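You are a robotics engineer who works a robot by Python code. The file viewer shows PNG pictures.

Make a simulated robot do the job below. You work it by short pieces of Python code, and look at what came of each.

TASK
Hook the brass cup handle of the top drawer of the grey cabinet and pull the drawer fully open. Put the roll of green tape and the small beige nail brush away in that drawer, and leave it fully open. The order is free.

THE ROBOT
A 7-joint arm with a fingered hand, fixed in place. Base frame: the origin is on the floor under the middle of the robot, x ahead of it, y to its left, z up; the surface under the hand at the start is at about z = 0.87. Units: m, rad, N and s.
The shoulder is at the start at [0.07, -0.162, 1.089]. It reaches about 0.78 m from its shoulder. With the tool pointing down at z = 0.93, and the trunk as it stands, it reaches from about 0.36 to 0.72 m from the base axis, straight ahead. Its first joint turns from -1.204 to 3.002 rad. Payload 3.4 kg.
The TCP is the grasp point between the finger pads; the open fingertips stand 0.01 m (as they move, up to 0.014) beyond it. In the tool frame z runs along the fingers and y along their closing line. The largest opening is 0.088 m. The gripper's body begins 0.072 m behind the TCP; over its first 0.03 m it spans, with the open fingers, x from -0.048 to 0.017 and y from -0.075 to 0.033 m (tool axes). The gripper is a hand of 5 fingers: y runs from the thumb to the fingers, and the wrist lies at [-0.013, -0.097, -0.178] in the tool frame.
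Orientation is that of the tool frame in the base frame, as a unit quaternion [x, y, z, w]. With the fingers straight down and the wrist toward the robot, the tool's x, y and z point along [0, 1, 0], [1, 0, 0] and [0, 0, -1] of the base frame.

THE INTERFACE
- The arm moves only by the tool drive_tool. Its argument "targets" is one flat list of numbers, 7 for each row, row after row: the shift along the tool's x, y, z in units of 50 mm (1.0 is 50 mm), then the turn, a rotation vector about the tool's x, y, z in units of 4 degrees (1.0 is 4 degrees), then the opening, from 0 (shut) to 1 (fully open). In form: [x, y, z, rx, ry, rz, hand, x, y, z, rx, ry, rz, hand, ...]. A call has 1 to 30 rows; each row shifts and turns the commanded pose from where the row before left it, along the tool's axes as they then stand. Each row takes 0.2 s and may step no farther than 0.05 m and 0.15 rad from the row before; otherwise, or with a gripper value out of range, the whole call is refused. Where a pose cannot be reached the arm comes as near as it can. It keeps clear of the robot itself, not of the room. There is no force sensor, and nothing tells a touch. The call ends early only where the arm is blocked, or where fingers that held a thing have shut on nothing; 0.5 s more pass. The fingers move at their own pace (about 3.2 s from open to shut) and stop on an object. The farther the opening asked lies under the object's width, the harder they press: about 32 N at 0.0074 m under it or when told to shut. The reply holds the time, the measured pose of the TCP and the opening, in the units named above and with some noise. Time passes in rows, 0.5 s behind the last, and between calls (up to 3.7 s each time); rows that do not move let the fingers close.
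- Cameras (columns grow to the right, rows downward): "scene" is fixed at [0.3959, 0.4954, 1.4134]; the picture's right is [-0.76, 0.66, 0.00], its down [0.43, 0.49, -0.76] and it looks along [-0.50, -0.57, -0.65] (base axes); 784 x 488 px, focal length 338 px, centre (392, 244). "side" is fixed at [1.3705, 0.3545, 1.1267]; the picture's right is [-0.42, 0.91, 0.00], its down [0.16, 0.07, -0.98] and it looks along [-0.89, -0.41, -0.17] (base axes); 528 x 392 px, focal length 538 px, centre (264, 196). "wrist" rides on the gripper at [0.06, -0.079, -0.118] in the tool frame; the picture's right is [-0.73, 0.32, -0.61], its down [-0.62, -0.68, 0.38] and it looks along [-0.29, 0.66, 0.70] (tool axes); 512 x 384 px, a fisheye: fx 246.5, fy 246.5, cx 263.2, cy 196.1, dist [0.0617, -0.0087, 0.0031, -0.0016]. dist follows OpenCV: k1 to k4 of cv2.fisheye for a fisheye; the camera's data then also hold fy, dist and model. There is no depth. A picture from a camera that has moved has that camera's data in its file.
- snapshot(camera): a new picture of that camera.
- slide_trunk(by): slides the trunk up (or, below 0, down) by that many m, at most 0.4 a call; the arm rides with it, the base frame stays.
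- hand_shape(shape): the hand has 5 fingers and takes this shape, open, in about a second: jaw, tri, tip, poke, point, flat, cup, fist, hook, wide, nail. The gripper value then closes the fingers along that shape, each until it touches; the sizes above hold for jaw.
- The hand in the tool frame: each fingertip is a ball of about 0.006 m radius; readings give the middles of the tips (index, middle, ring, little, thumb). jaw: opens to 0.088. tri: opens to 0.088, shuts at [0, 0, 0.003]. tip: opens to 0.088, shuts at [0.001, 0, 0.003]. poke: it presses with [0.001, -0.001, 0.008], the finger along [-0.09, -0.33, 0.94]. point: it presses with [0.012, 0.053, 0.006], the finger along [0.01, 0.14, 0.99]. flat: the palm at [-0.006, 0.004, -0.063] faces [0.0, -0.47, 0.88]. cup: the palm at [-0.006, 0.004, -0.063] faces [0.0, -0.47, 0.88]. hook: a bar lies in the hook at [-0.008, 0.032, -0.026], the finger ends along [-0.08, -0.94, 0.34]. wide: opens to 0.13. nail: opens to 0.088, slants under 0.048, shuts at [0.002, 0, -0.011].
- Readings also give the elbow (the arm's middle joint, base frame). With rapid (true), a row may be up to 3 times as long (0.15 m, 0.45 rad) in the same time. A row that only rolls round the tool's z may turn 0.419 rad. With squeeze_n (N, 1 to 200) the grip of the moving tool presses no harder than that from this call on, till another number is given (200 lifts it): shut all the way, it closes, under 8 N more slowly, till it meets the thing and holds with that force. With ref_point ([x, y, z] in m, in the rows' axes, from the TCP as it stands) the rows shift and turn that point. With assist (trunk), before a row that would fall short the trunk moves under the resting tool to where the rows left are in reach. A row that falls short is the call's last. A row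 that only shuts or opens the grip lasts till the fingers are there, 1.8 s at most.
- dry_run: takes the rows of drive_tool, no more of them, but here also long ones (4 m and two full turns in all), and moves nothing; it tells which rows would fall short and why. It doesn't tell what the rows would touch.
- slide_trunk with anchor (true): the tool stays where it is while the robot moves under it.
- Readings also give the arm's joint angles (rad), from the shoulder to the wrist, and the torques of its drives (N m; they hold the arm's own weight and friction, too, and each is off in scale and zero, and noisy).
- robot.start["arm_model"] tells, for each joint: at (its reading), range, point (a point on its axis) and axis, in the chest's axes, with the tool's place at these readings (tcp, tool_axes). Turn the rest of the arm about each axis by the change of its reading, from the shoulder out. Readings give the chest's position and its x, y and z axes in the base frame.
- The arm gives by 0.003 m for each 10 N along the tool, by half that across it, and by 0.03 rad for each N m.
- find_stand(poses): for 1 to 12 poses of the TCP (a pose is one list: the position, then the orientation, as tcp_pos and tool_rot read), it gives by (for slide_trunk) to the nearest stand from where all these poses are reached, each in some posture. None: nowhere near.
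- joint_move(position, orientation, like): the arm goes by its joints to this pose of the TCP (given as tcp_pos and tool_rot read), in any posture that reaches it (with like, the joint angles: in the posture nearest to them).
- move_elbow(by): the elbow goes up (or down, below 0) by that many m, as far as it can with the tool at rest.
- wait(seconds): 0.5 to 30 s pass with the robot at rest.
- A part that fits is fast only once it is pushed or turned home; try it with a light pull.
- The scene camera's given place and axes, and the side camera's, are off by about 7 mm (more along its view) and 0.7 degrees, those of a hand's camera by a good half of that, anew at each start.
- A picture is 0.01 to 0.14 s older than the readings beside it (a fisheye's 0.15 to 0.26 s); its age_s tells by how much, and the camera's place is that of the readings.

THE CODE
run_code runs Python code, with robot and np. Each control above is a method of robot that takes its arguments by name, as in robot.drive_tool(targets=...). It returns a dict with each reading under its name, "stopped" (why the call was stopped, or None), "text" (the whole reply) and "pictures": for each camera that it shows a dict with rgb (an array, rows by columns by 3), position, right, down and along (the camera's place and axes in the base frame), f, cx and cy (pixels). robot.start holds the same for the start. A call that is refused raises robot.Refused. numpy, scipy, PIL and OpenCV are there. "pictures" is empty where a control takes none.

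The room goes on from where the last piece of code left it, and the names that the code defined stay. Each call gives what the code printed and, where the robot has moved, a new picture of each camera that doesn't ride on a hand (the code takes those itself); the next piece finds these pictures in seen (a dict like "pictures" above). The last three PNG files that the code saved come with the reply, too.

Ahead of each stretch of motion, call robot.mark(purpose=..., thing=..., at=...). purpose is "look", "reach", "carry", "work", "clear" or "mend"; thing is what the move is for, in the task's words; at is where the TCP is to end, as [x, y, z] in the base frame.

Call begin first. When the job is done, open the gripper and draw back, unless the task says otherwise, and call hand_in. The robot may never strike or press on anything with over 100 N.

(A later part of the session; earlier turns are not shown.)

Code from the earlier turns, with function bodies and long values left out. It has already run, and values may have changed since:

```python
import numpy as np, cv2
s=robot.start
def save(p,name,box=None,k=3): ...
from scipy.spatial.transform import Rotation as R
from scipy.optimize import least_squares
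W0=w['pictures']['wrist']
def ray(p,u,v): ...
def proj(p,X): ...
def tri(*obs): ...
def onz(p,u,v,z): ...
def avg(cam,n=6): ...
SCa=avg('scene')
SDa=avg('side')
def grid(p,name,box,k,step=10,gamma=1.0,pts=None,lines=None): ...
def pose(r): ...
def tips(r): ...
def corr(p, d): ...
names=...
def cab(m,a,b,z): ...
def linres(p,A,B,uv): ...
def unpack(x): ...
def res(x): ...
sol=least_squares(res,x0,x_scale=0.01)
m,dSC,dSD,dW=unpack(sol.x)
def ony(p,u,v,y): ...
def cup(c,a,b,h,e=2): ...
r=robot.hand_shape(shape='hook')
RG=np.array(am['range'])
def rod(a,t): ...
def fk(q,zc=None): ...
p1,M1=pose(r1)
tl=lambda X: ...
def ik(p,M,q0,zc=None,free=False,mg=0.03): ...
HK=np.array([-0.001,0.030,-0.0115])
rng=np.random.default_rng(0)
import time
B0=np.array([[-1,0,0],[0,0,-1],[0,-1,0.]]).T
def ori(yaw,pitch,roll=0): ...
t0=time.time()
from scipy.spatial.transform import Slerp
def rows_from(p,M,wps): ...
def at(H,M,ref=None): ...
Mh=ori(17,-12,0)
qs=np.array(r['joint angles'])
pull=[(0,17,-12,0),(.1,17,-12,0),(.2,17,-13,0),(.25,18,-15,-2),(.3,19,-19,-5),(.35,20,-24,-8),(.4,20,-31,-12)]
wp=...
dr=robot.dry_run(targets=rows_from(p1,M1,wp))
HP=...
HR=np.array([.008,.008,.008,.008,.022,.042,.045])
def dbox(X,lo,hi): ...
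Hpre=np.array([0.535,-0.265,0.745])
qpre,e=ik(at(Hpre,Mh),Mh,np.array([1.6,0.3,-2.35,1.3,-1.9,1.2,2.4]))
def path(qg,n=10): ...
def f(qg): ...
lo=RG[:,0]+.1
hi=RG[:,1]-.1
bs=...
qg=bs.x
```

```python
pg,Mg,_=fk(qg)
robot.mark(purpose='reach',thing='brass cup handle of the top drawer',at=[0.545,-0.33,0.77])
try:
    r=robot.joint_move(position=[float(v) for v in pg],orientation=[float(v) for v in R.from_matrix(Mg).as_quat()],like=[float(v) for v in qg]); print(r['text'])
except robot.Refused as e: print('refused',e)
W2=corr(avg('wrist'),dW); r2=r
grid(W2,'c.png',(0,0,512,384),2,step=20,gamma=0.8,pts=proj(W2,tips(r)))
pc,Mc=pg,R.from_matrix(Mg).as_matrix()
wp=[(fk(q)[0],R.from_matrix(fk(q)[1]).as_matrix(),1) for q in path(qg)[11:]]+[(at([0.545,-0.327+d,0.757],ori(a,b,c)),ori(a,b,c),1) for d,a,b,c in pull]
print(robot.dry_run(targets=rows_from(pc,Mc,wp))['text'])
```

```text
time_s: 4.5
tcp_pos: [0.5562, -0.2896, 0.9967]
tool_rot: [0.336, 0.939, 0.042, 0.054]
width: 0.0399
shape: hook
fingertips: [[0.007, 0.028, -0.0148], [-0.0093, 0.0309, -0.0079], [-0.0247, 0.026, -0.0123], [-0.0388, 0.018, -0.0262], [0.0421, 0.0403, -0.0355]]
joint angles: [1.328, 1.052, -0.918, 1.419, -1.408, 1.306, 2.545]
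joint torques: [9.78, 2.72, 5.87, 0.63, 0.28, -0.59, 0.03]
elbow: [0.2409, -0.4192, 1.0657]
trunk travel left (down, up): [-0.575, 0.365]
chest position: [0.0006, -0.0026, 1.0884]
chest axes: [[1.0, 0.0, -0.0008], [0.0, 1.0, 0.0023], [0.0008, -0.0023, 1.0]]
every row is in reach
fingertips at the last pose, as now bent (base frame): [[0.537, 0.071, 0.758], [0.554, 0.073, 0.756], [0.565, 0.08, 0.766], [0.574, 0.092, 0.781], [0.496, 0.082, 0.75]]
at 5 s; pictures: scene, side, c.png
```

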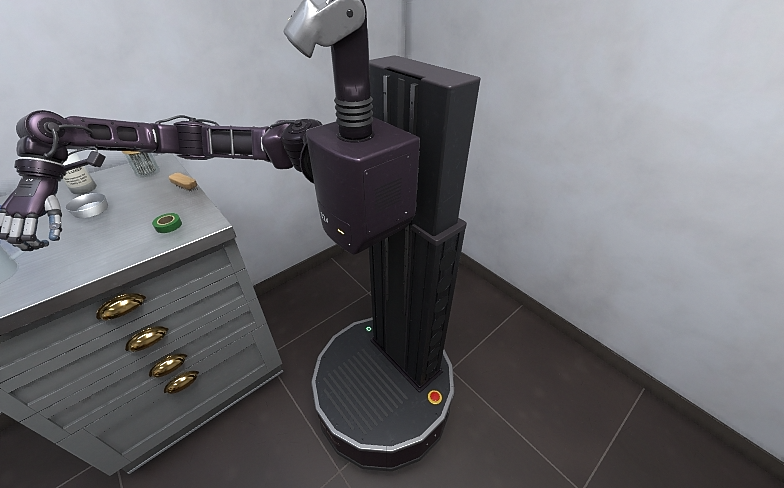

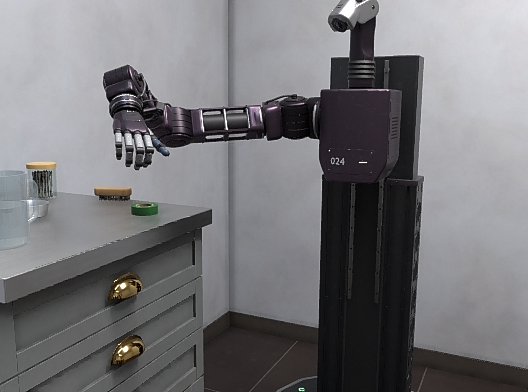

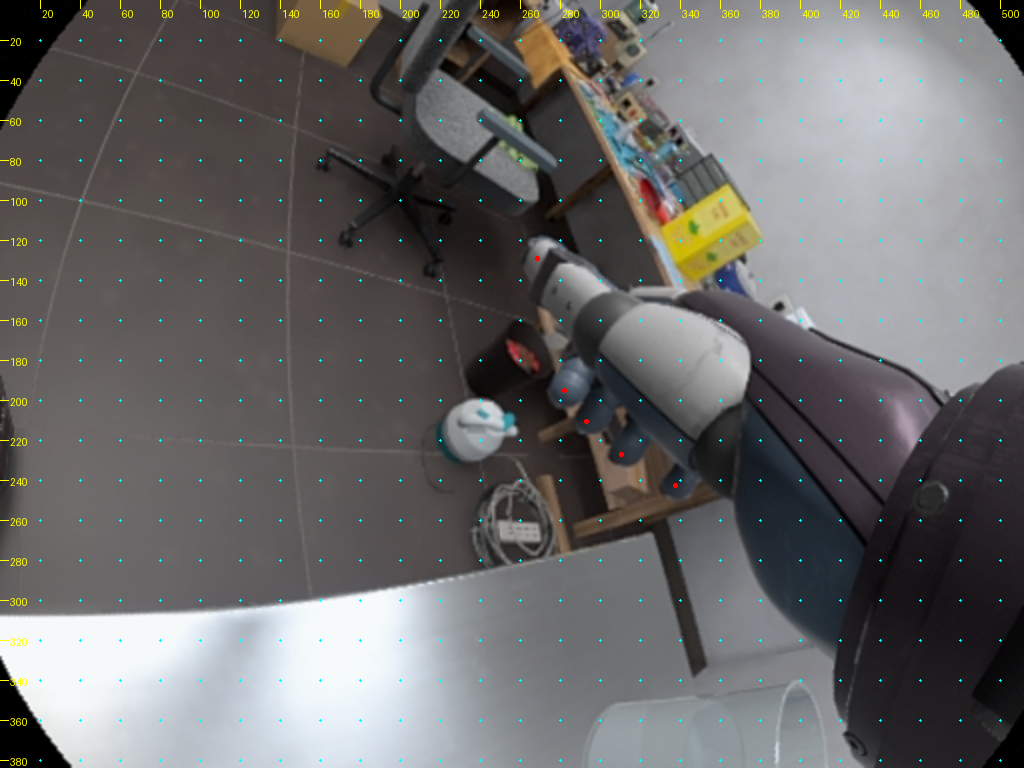

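```python
from scipy.interpolate import CubicSpline
from scipy.spatial.transform import RotationSpline
def orth(M): return R.from_matrix(M).as_matrix()
gc=1.0
def line(p,M,g,q,N,h,n,ease=False):
    sl=Slerp([0,1],R.from_matrix([M,N])); ts=np.linspace(0,1,n+1)[1:]
    if ease: ts=0.5*ts+0.5*(3*ts**2-2*ts**3)
    return [(p+(q-p)*t,sl(min(t,1)).as_matrix(),g+(h-g)*t) for t in ts]
def drive(wps,show=True,**kw):
    global pc,Mc,gc,r
    r=robot.drive_tool(targets=rows_from(pc,Mc,wps),**kw)
    pc,Mc,gc=wps[-1]
    p,M=pose(r)
    if show: print(r['text'])
    print('stopped',r['stopped'],'err',(p-pc).round(4),np.degrees(R.from_matrix(M@Mc.T).as_rotvec()).round(2))
    return r
ts=np.linspace(0,1,17)[1:]; ts=0.5*ts+0.5*(3*ts**2-2*ts**3)
wp=[]
for t in ts:
    a,B,P=fk(qg+(qpre-qg)*t); wp.append((a+np.array([0.008,-0.012,-0.008])*t**3,orth(B),1-0.15*min(1,t*1.5)))
rw=np.array(rows_from(pc,Mc,wp)).reshape(-1,7); print(np.linalg.norm(rw[:,:3],axis=1).max(),np.radians(4*np.linalg.norm(rw[:,3:6],axis=1).max()))
drive(wp); r3=r
print(tips(r))
def look(L=None):
    global Wn,SCn,SDn
    SCn=corr(avg('scene',4),dSC);SDn=corr(avg('side',4),dSD);Wn=corr(avg('wrist',4),dW)
look(); W3,SC3,SD3=Wn,SCn,SDn
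L=cup([0.5495,-0.3405,0.748],0.047,0.028,0.035)
grid(Wn,'c.png',(100,60,420,384),3.5,step=20,gamma=0.7,pts=proj(Wn,tips(r)),lines=[proj(Wn,l) for l in (L[0],L[-1])])
grid(SDn,'b.png',(90,200,230,330),8,gamma=0.7,pts=proj(SDn,tips(r)))
grid(SCn,'a.png',(40,260,170,360),8,gamma=0.7,pts=proj(SCn,tips(r)))
```

```text
0.5651927118989899 0.13674423766638
time_s: 9.0
tcp_pos: [0.5465, -0.2944, 0.7641]
tool_rot: [-0.114, 0.77, -0.622, 0.091]
width: 0.0342
shape: hook
fingertips: [[0.0066, 0.0213, -0.0174], [-0.0088, 0.0227, -0.012], [-0.0241, 0.0194, -0.0152], [-0.0387, 0.0134, -0.0291], [0.0421, 0.0403, -0.0355]]
joint angles: [1.539, 0.436, -2.29, 1.328, -2.011, 1.328, 2.41]
joint torques: [13.3, 0.77, 3.83, -1.37, -0.34, 0.52, 0.02]
elbow: [0.3603, -0.2752, 1.0649]
joints allow a turn about the tool's z of: [0.524, -0.524]
trunk travel left (down, up): [-0.575, 0.365]
chest position: [0.0011, -0.0017, 1.0926]
chest axes: [[1.0, 0.0, -0.0011], [0.0, 1.0, 0.0015], [0.0011, -0.0015, 1.0]]
stopped None err [-0.0007 -0.0004  0.0001] [ 0.12  0.14 -0.23]
[[ 0.534  -0.2757  0.747 ]
 [ 0.5501 -0.2761  0.7444]
 [ 0.5641 -0.2693  0.7483]
 [ 0.5745 -0.2533  0.7571]
 [ 0.4937 -0.2652  0.7322]]
at 9 s; pictures: scene, side, c.png, b.png, a.png
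```

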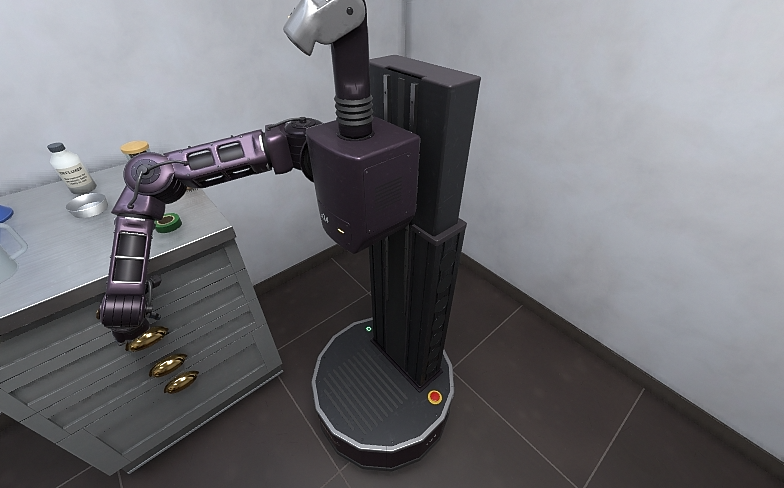

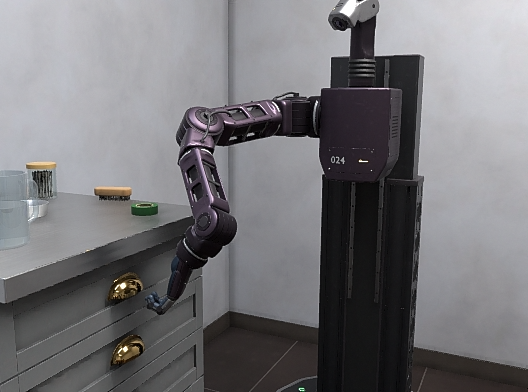

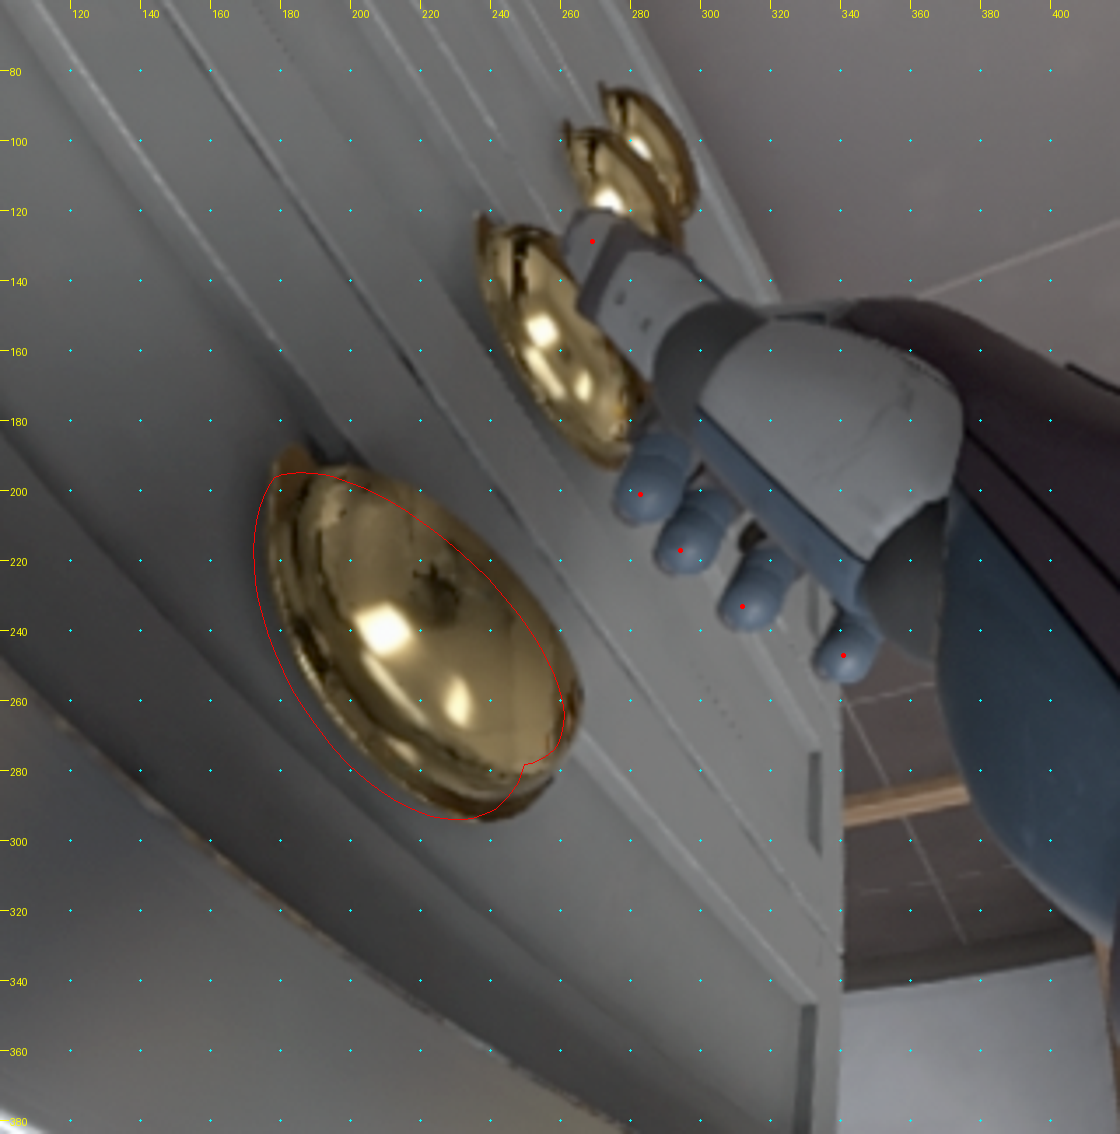

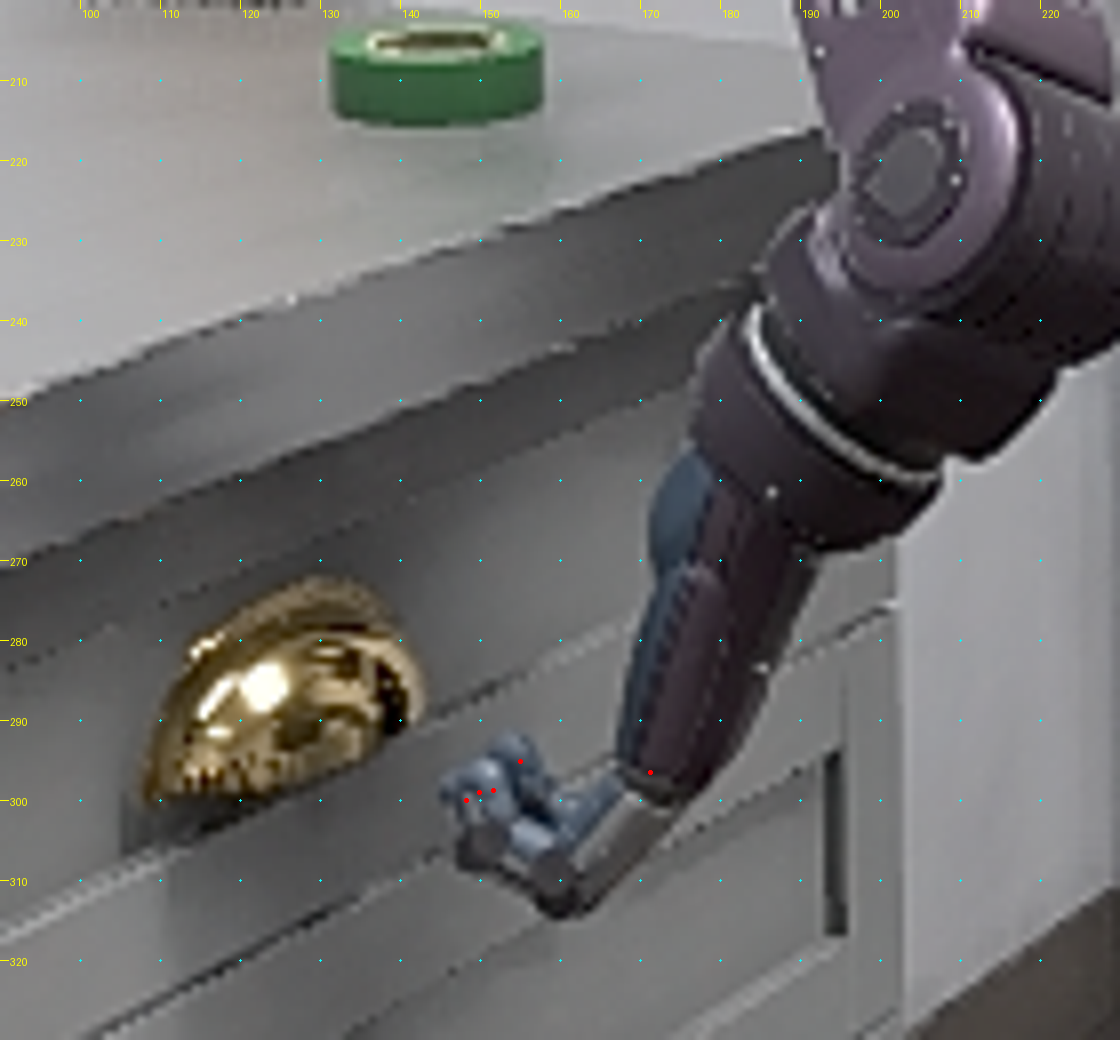

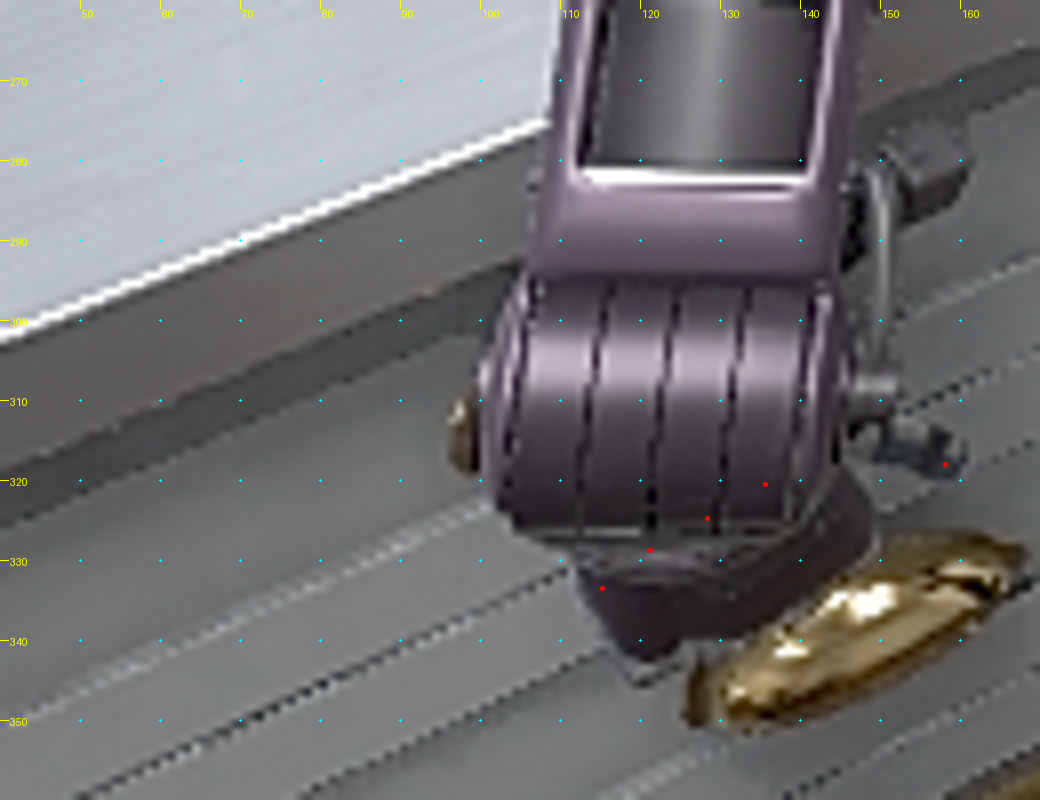

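```python
W3r=avg('wrist');SD3r=avg('side');T3=tips(r3)
cw=lambda x,y:(100+x/3.5,60+y/3.5)
names.update(hx=0.5495,hz=0.747,ha=0.047,hb=0.028,hfl=0.052,hy=0.0)
res0=res
def res2(x):
    m,a,b,c=unpack(x); sc=corr(SCa,a); sd=corr(SDa,b); wr=corr(W3r,c); r=list(res0(x)); C=lambda *a:cab(m,*a)
    def ob(p,X,uv,sg=0.5): r.extend((proj(p,X)-uv)/sg)
    for uv in ((180,0),(410,365),(843,953)): r.extend(linres(wr,C(-.3,0,m['g1']),C(.3,0,m['g1']),cw(*uv)))
    for uv in ((0,658),(215,860),(480,1060)): r.extend(linres(wr,C(-.3,m['ov'],m['ztop']-m['th']),C(.3,m['ov'],m['ztop']-m['th']),cw(*uv)))
    ob(wr,C(m['hf']-m['st'],0,m['g1']+m['st']+0.0015),cw(817,1006),1)
    hx=m['hx']-m['cx']
    ob(wr,C(hx-m['hfl'],m['hy']+0.001,m['hz']),cw(292,446),1.5); ob(wr,C(hx-m['hfl'],m['hy']+0.001,m['hz']-(m['g1']-m['g2'])),cw(481,213),1)
    ob(sc,C(hx+m['hfl'],m['hy']+.001,m['hz']),(97.8,319.3),.7);ob(sd,C(hx+m['hfl'],m['hy']+.001,m['hz']),(108,301),.7);ob(sc,C(hx-m['hfl'],m['hy']+.001,m['hz']),(146,297.7),.7)
    t=np.linspace(0,np.pi,1500); rim=np.array([C(hx+m['ha']*np.cos(u),m['hy']+m['hb']*np.sin(u),m['hz']) for u in t[::10]])
    def near(p,uv,sg):
        U=proj(p,rim); A=U[:-1];D=U[1:]-A; k=np.clip(((uv-A)*D).sum(1)/(D*D).sum(1),0,1); E=A+D*k[:,None]-uv; i=np.argmin((E*E).sum(1))
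        r.append((D[i,0]*E[i,1]-D[i,1]*E[i,0])/np.linalg.norm(D[i])/sg)
    for uv in ((325,463),(350,466),(420,499),(480,550),(540,620),(580,690),(578,740)): near(wr,np.array(cw(*uv)),1)
    for uv in ((114,299.6),(122,299),(130,296.8),(136,294.2),(140,291.5)): near(sd,np.array(uv),.7)
    for uv in ((105,320),(110,319),(120,315.7),(130,310.8),(138,305.8)): near(sc,np.array(uv),.7)
    for i,uv in ((0,(640,497)),(1,(680,550)),(2,(744,607)),(3,(840,657))): ob(wr,T3[i],cw(*uv),1.2)
    ob(sd,T3[3],(154,294.8),.7);ob(sd,T3[1],(148,299.3),.7);ob(sd,T3[2],(150.2,297.8),.7)
    return np.array(r)
x0=np.r_[sol.x[:38],list(names.values())[20:]]
sol2=least_squares(res2,x0,x_scale=0.01)
m,dSC,dSD,dW=unpack(sol2.x)
cov=np.linalg.inv(sol2.jac.T@sol2.jac)
for (k,v),e in zip(m.items(),np.sqrt(np.diag(cov))[18:]): print(k,round(v,4),round(e,4))
print(dSC,dSD,dW,sol2.cost,len(sol2.fun)); print(sol2.fun[100:].round(1))
look();L=cup([m['hx'],m['cy']+m['hy'],m['hz']],m['ha'],m['hb'],0.033)
grid(Wn,'c.png',(160,170,360,310),6,step=20,gamma=0.7,pts=proj(Wn,tips(r)),lines=[proj(Wn,l) for l in (L[0],L[-1])])
grid(SDn,'b.png',(100,260,185,325),13,gamma=0.7,pts=proj(SDn,tips(r)),lines=[proj(SDn,l) for l in (L[0],L[-1])])
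```

```text
yaw -0.0028 0.0025
cx 0.5512 0.0007
cy -0.3374 0.0008
ztop 0.867 0.0007
th 0.0375 0.0007
ov 0.0281 0.0009
hw 0.2998 0.0007
hf 0.299 0.0009
st 0.0346 0.0007
g1 0.6905 0.0009
g2 0.5536 0.0014
g3 0.4179 0.0018
zb 0.1479 0.0036
tx 0.3769 0.0008
ty -0.4156 0.0008
tz 0.888 0.001
bx 0.2845 0.0017
by -0.587 0.0026
bz 0.902 0.0023
dep 0.5583 0.0075
hx 0.5518 0.0006
hz 0.745 0.0009
ha 0.0482 0.0008
hb 0.0255 0.001
hfl 0.0527 0.0007
hy 0.0007 0.0011
[ 0.0018  0.0083 -0.011   0.0044  0.006  -0.0028] [-0.0037  0.0022 -0.0091  0.0021 -0.0002 -0.0077] [-0.0016  0.0008 -0.002   0.0024 -0.0055 -0.0097] 61.16763574177269 149
[-3.5  0.6 -0.9 -1.9 -0.1  2.5  0.5 -0.1 -0.1  0.3  1.3  0.3 -0.5 -0.1 -0.5 -0.4  0.6 -0.5  0.3  0.  -0.2  0.4  0.5 -0.7 -0.3  0.7 -0.3 -0.6 -0.7 -0.3 -0.3
  0.1  0.3  0.7  0.6  0.4 -0.5  0.4  0.3 -0.3 -0.1  0.6 -0.3 -3.1  2.4  2.9 -3.5 -2.5 -0. ]
at 9 s; pictures: c.png, b.png
```

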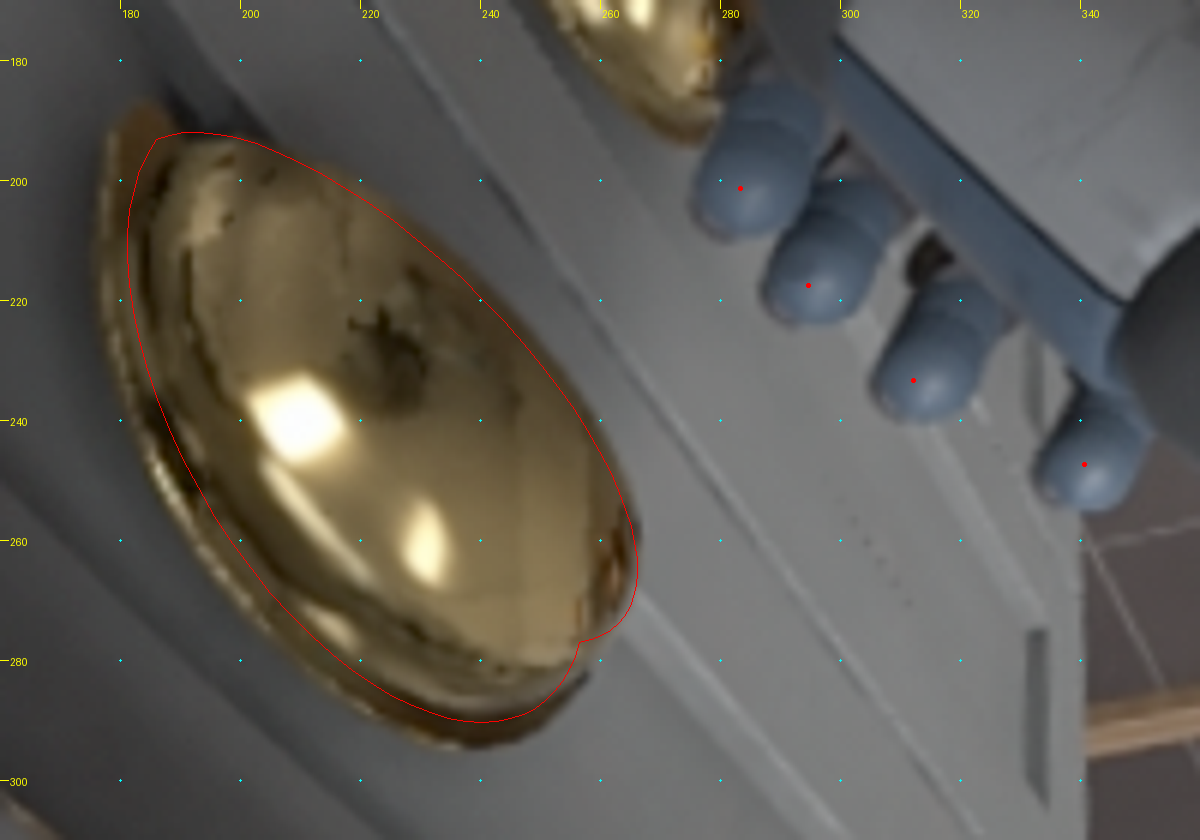

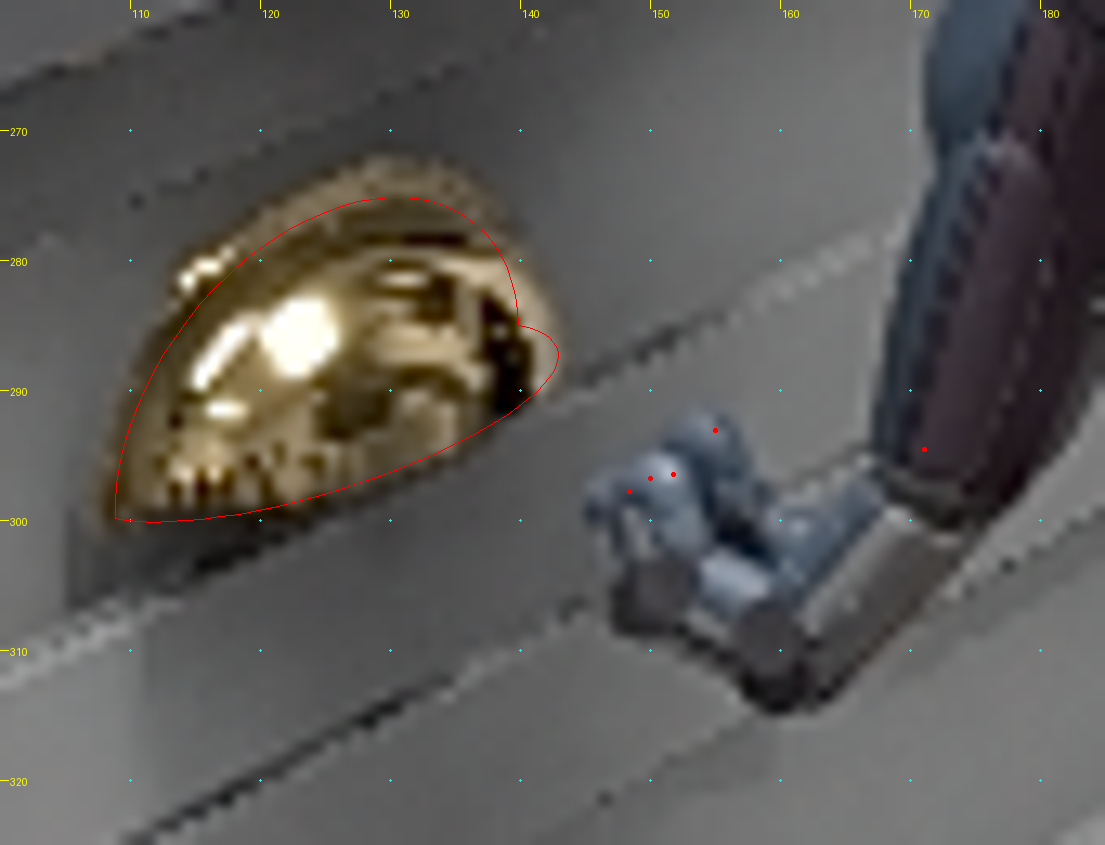

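```python
dSC,dSD=sol.x[:6],sol.x[6:12]
dW=(sol.x[12:18]+sol2.x[12:18])/2
D=[(0.0002,-0.006,-0.004),(0.0005,-0.017,-0.010),(0.001,-0.030,-0.013),(0.001,-0.041,-0.0135),(0.001,-0.048,-0.0135),(0.001,-0.052,-0.013)]
drive([(pc+np.array(d),Mc,gc) for d in D]); print(tips(r)); r4=r
look()
m1=unpack(sol.x)[0]
def cablines(m):
    t=np.linspace(-m['hf'],m['hf'],60)
    return [np.array([cab(m,a,b,z) for a in t]) for b,z in ((0,m['g1']),(0,m['g1']+0.036),(0,m['g2']),(m['ov'],m['ztop']-m['th']))]
grid(Wn,'c.png',(140,60,420,340),4,step=20,gamma=0.6,pts=proj(Wn,tips(r)),lines=[proj(Wn,l) for l in [L[0]]+cablines(m)])
grid(SDn,'b.png',(95,260,180,335),13,gamma=0.7,pts=proj(SDn,tips(r)))
```

```text
time_s: 10.4
tcp_pos: [0.5483, -0.3442, 0.7499]
tool_rot: [-0.115, 0.769, -0.622, 0.092]
width: 0.034
shape: hook
fingertips: [[0.0066, 0.0213, -0.0174], [-0.0088, 0.0227, -0.012], [-0.0241, 0.0194, -0.0152], [-0.0387, 0.0134, -0.0291], [0.0421, 0.0403, -0.0355]]
joint angles: [1.513, 0.524, -2.309, 1.283, -2.056, 1.243, 2.346]
joint torques: [13.24, 1.41, 3.43, -1.53, -0.44, 0.61, -0.02]
elbow: [0.3491, -0.297, 1.0565]
joints allow a turn about the tool's z of: [0.698, -0.524]
trunk travel left (down, up): [-0.575, 0.365]
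chest position: [0.0011, -0.0019, 1.0926]
chest axes: [[1.0, 0.0001, -0.0011], [-0.0001, 1.0, 0.0016], [0.0011, -0.0016, 1.0]]
stopped None err [ 0.0001  0.0018 -0.0011] [ 0.05  0.11 -0.06]
[[ 0.5357 -0.3256  0.7327]
 [ 0.5519 -0.3259  0.7302]
 [ 0.5658 -0.3191  0.7341]
 [ 0.5762 -0.303   0.7428]
 [ 0.4954 -0.3152  0.718 ]]
at 10 s; pictures: scene, side, c.png, b.png
```

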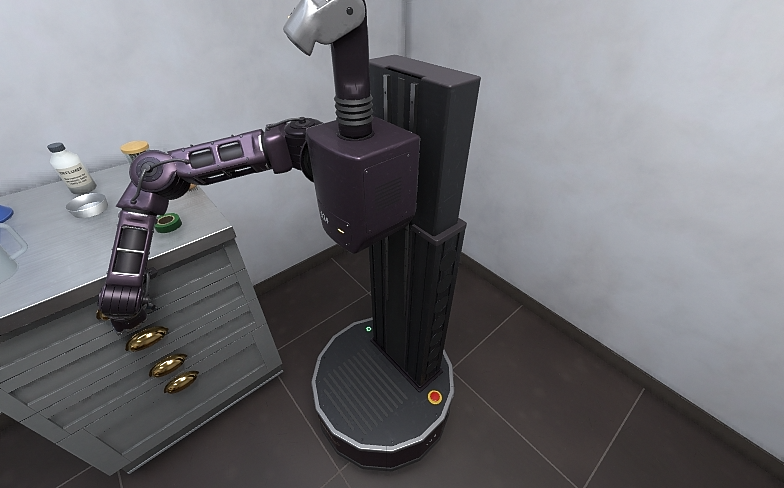

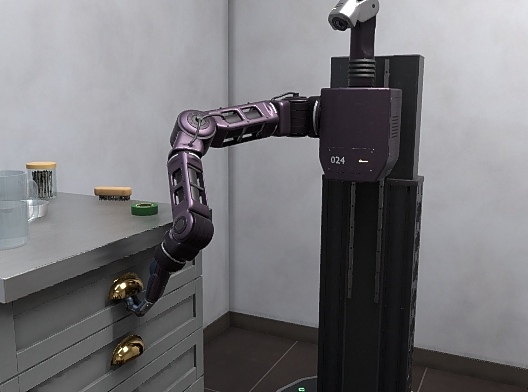

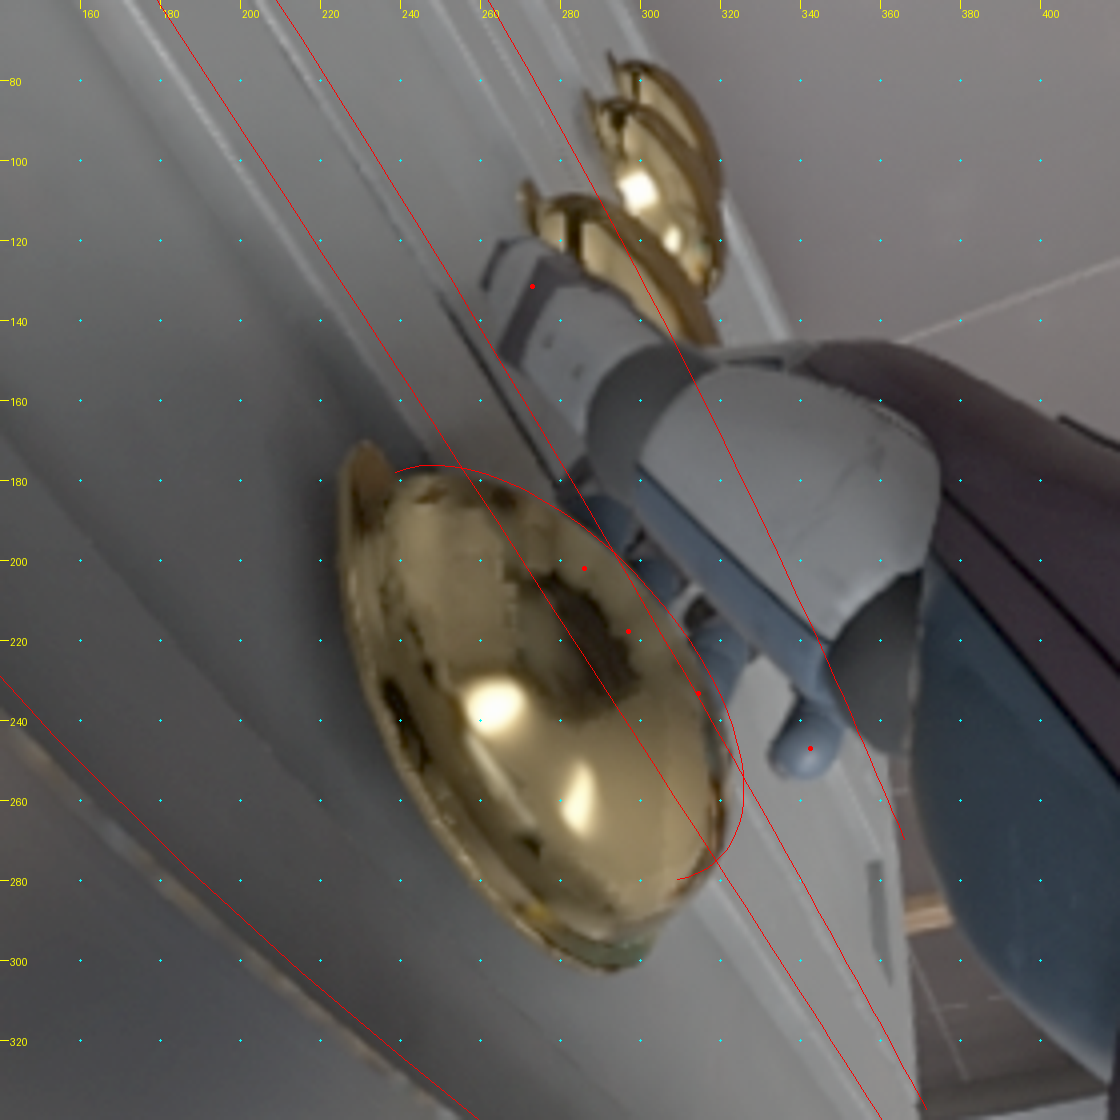

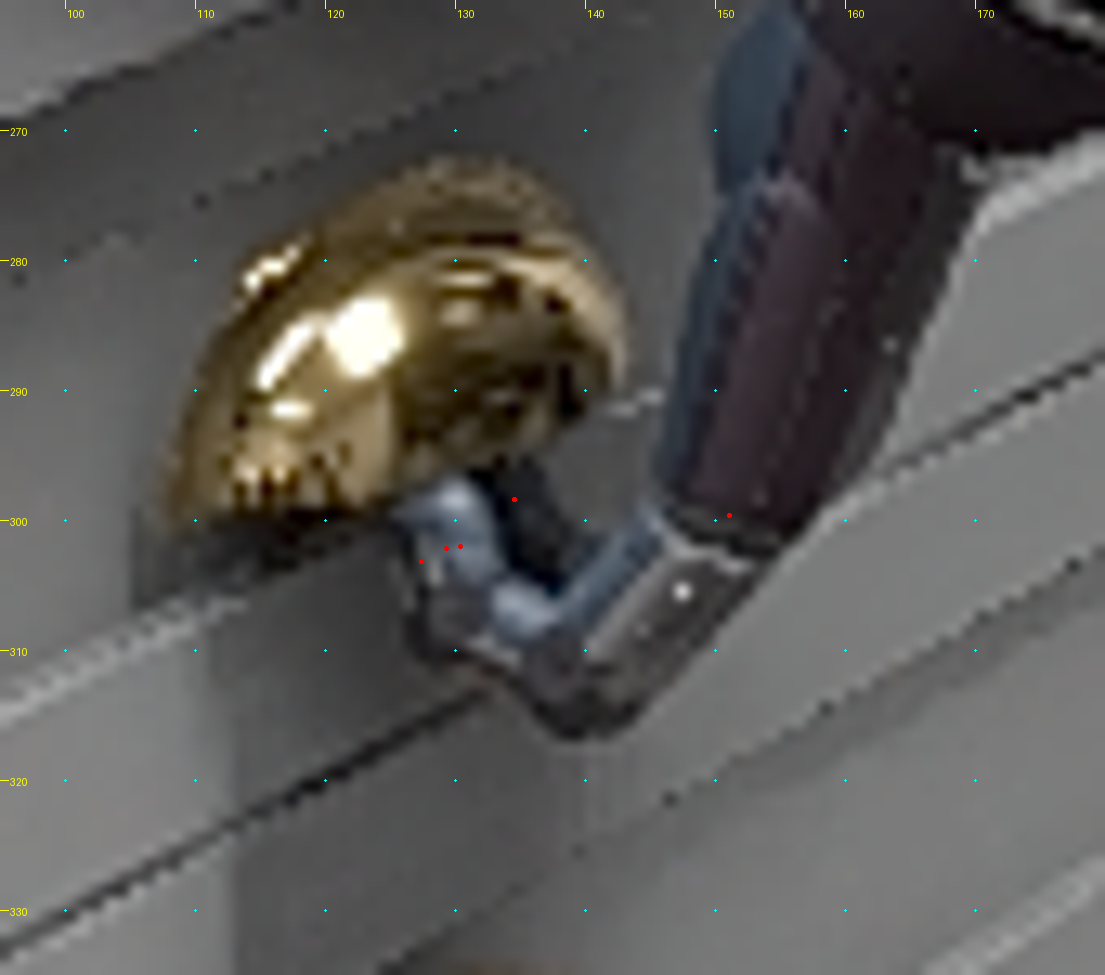

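```python
p0,M0=pose(s)
A0=np.stack([W0['right'],W0['down'],W0['along']],1)
p3,M3=pose(r3)
CM=M0.T@A0; CP=M0.T@(W0['position']-p0); print(CP)
def campose(wr):
    A=np.stack([wr['right'],wr['down'],wr['along']],1); M=orth(A@CM.T); return wr['position']-M@CP,M
def look():
    global Wn,SCn,SDn,Tn,pn,Mn
    SCn=corr(avg('scene',3),dSC);SDn=corr(avg('side',3),dSD);wr=avg('wrist',3);Wn=corr(wr,dW)
    pn,Mn=campose(wr); Tn=pn+np.array(r['fingertips'])@Mn.T
look(); print(pn,pc,Tn); print(robot.snapshot(camera='side')['text'])
grid(Wn,'c.png',(140,60,420,340),4,step=20,gamma=0.6,pts=proj(Wn,Tn),lines=[proj(Wn,l) for l in [L[0]]+cablines(m)])
grid(SDn,'b.png',(95,260,180,335),13,gamma=0.7,pts=proj(SDn,Tn))
```

```text
[ 0.0606 -0.0791 -0.1174]
[ 0.5463 -0.3443  0.751 ] [ 0.5482 -0.346   0.751 ] [[ 0.5337 -0.3256  0.7339]
 [ 0.5499 -0.326   0.7314]
 [ 0.5638 -0.3192  0.7352]
 [ 0.5743 -0.3032  0.744 ]
 [ 0.4934 -0.3151  0.7193]]
taken
at 10 s; pictures: c.png, b.png
```

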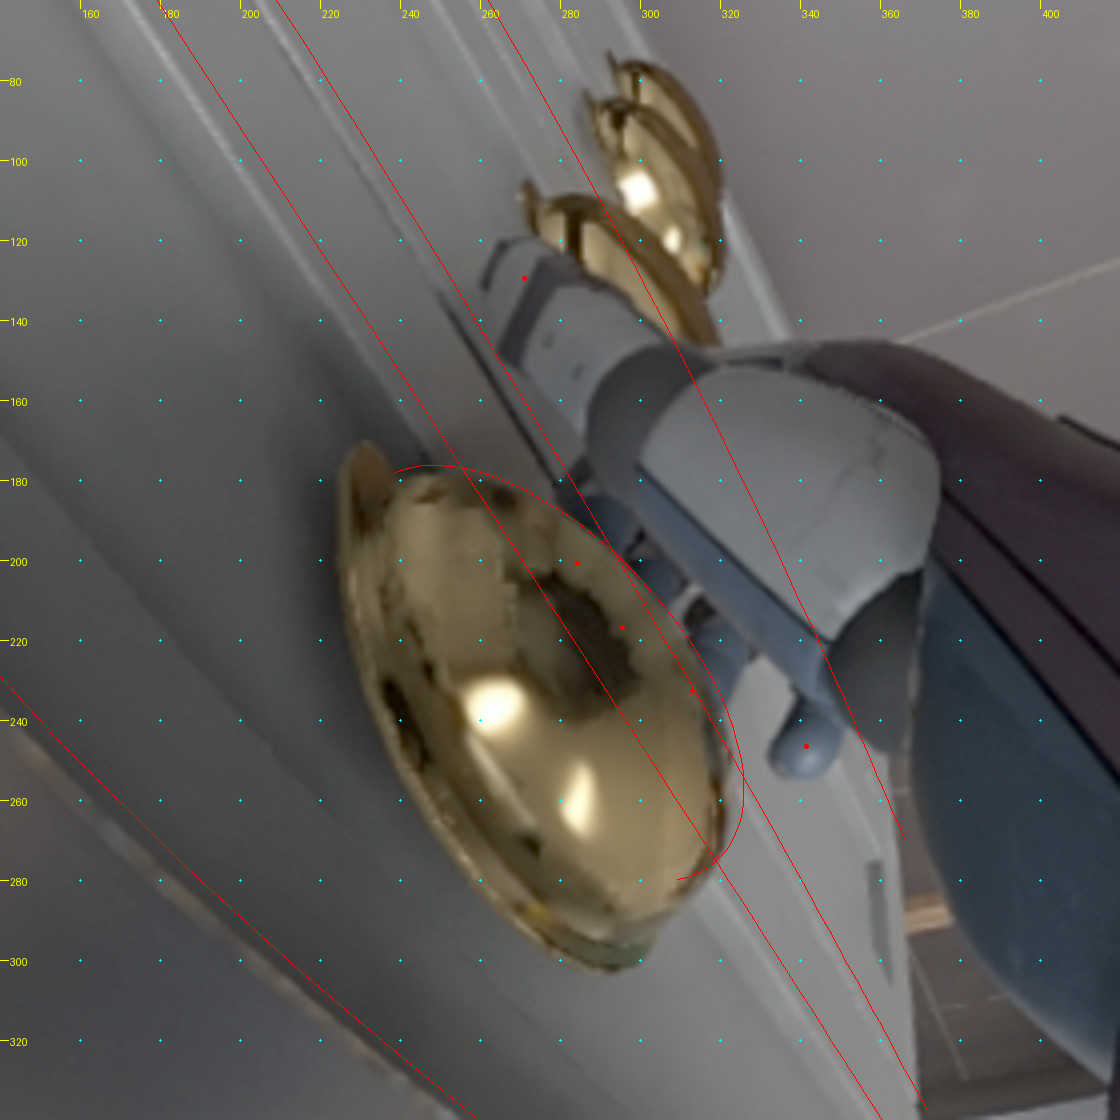

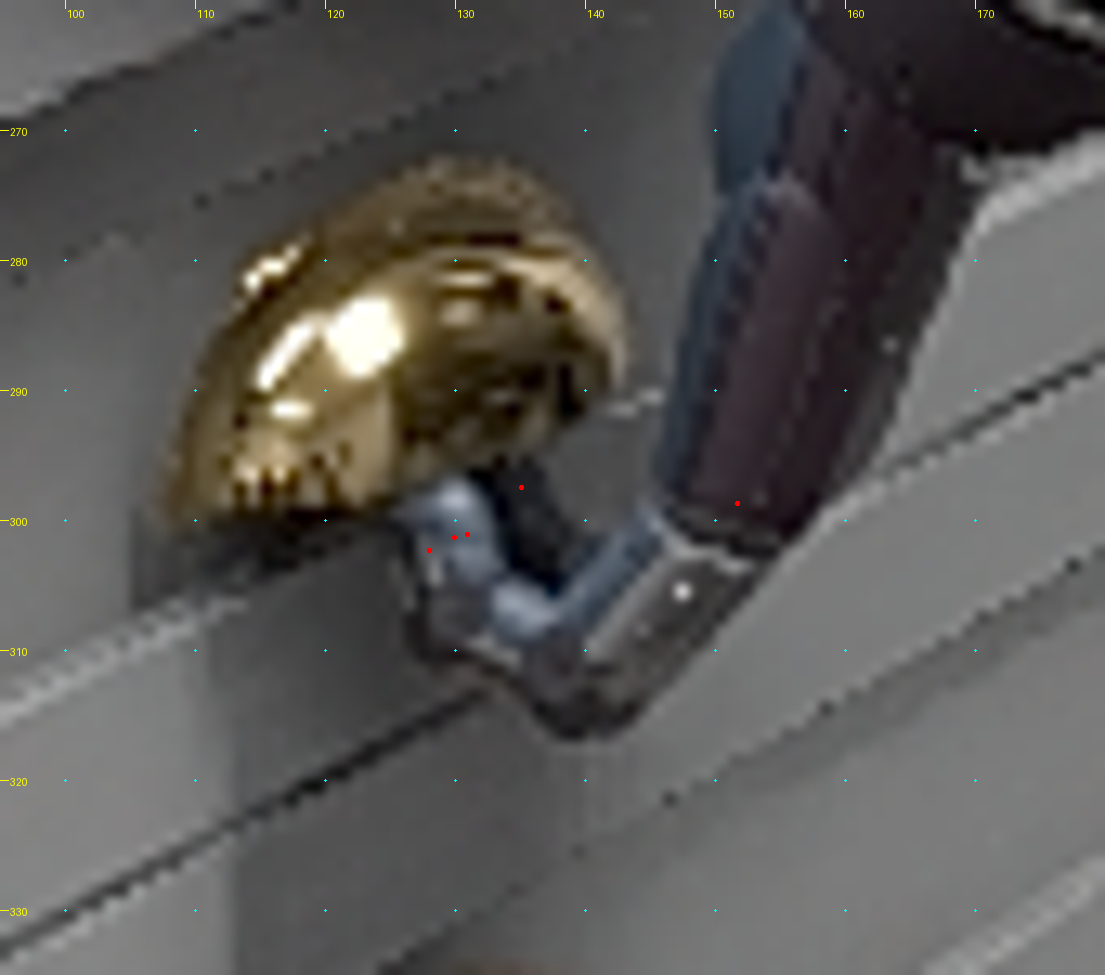

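```python
D=[(0.0005,-0.003,0.002),(0.001,-0.004,0.007),(0.001,-0.004,0.013),(0.001,-0.0035,0.018),(0.001,-0.0035,0.0215)]
drive([(pc+np.array(d),Mc,gc) for d in D]); print(tips(r)); r5=r
look()
grid(Wn,'c.png',(140,60,420,340),4,step=20,gamma=0.6,pts=proj(Wn,Tn),lines=[proj(Wn,l) for l in [L[0]]+cablines(m)])
grid(SDn,'b.png',(95,250,180,325),13,gamma=0.7,pts=proj(SDn,Tn))
```

```text
time_s: 11.9
tcp_pos: [0.5477, -0.3468, 0.7702]
tool_rot: [-0.12, 0.768, -0.622, 0.092]
width: 0.0347
shape: hook
fingertips: [[0.0066, 0.0213, -0.0174], [-0.0088, 0.0227, -0.012], [-0.0234, 0.0205, -0.0143], [-0.0397, 0.012, -0.0292], [0.0423, 0.0417, -0.0349]]
joint angles: [1.595, 0.539, -2.346, 1.353, -2.019, 1.258, 2.339]
joint torques: [16.21, 3.03, 2.83, -4.31, -1.37, 2.19, 0.11]
elbow: [0.3464, -0.3027, 1.0728]
joints allow a turn about the tool's z of: [0.698, -0.524]
trunk travel left (down, up): [-0.575, 0.365]
chest position: [0.0014, -0.0019, 1.0864]
chest axes: [[1.0, 0.0001, -0.0021], [-0.0001, 1.0, 0.001], [0.0021, -0.001, 1.0]]
stopped None err [-0.0015  0.0027 -0.0023] [-0.08  0.45  0.39]
[[ 0.5349 -0.3283  0.7531]
 [ 0.551  -0.3285  0.7504]
 [ 0.5644 -0.3224  0.753 ]
 [ 0.5763 -0.3053  0.7643]
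 [ 0.4943 -0.3186  0.7371]]
at 12 s; pictures: scene, side, c.png, b.png
```

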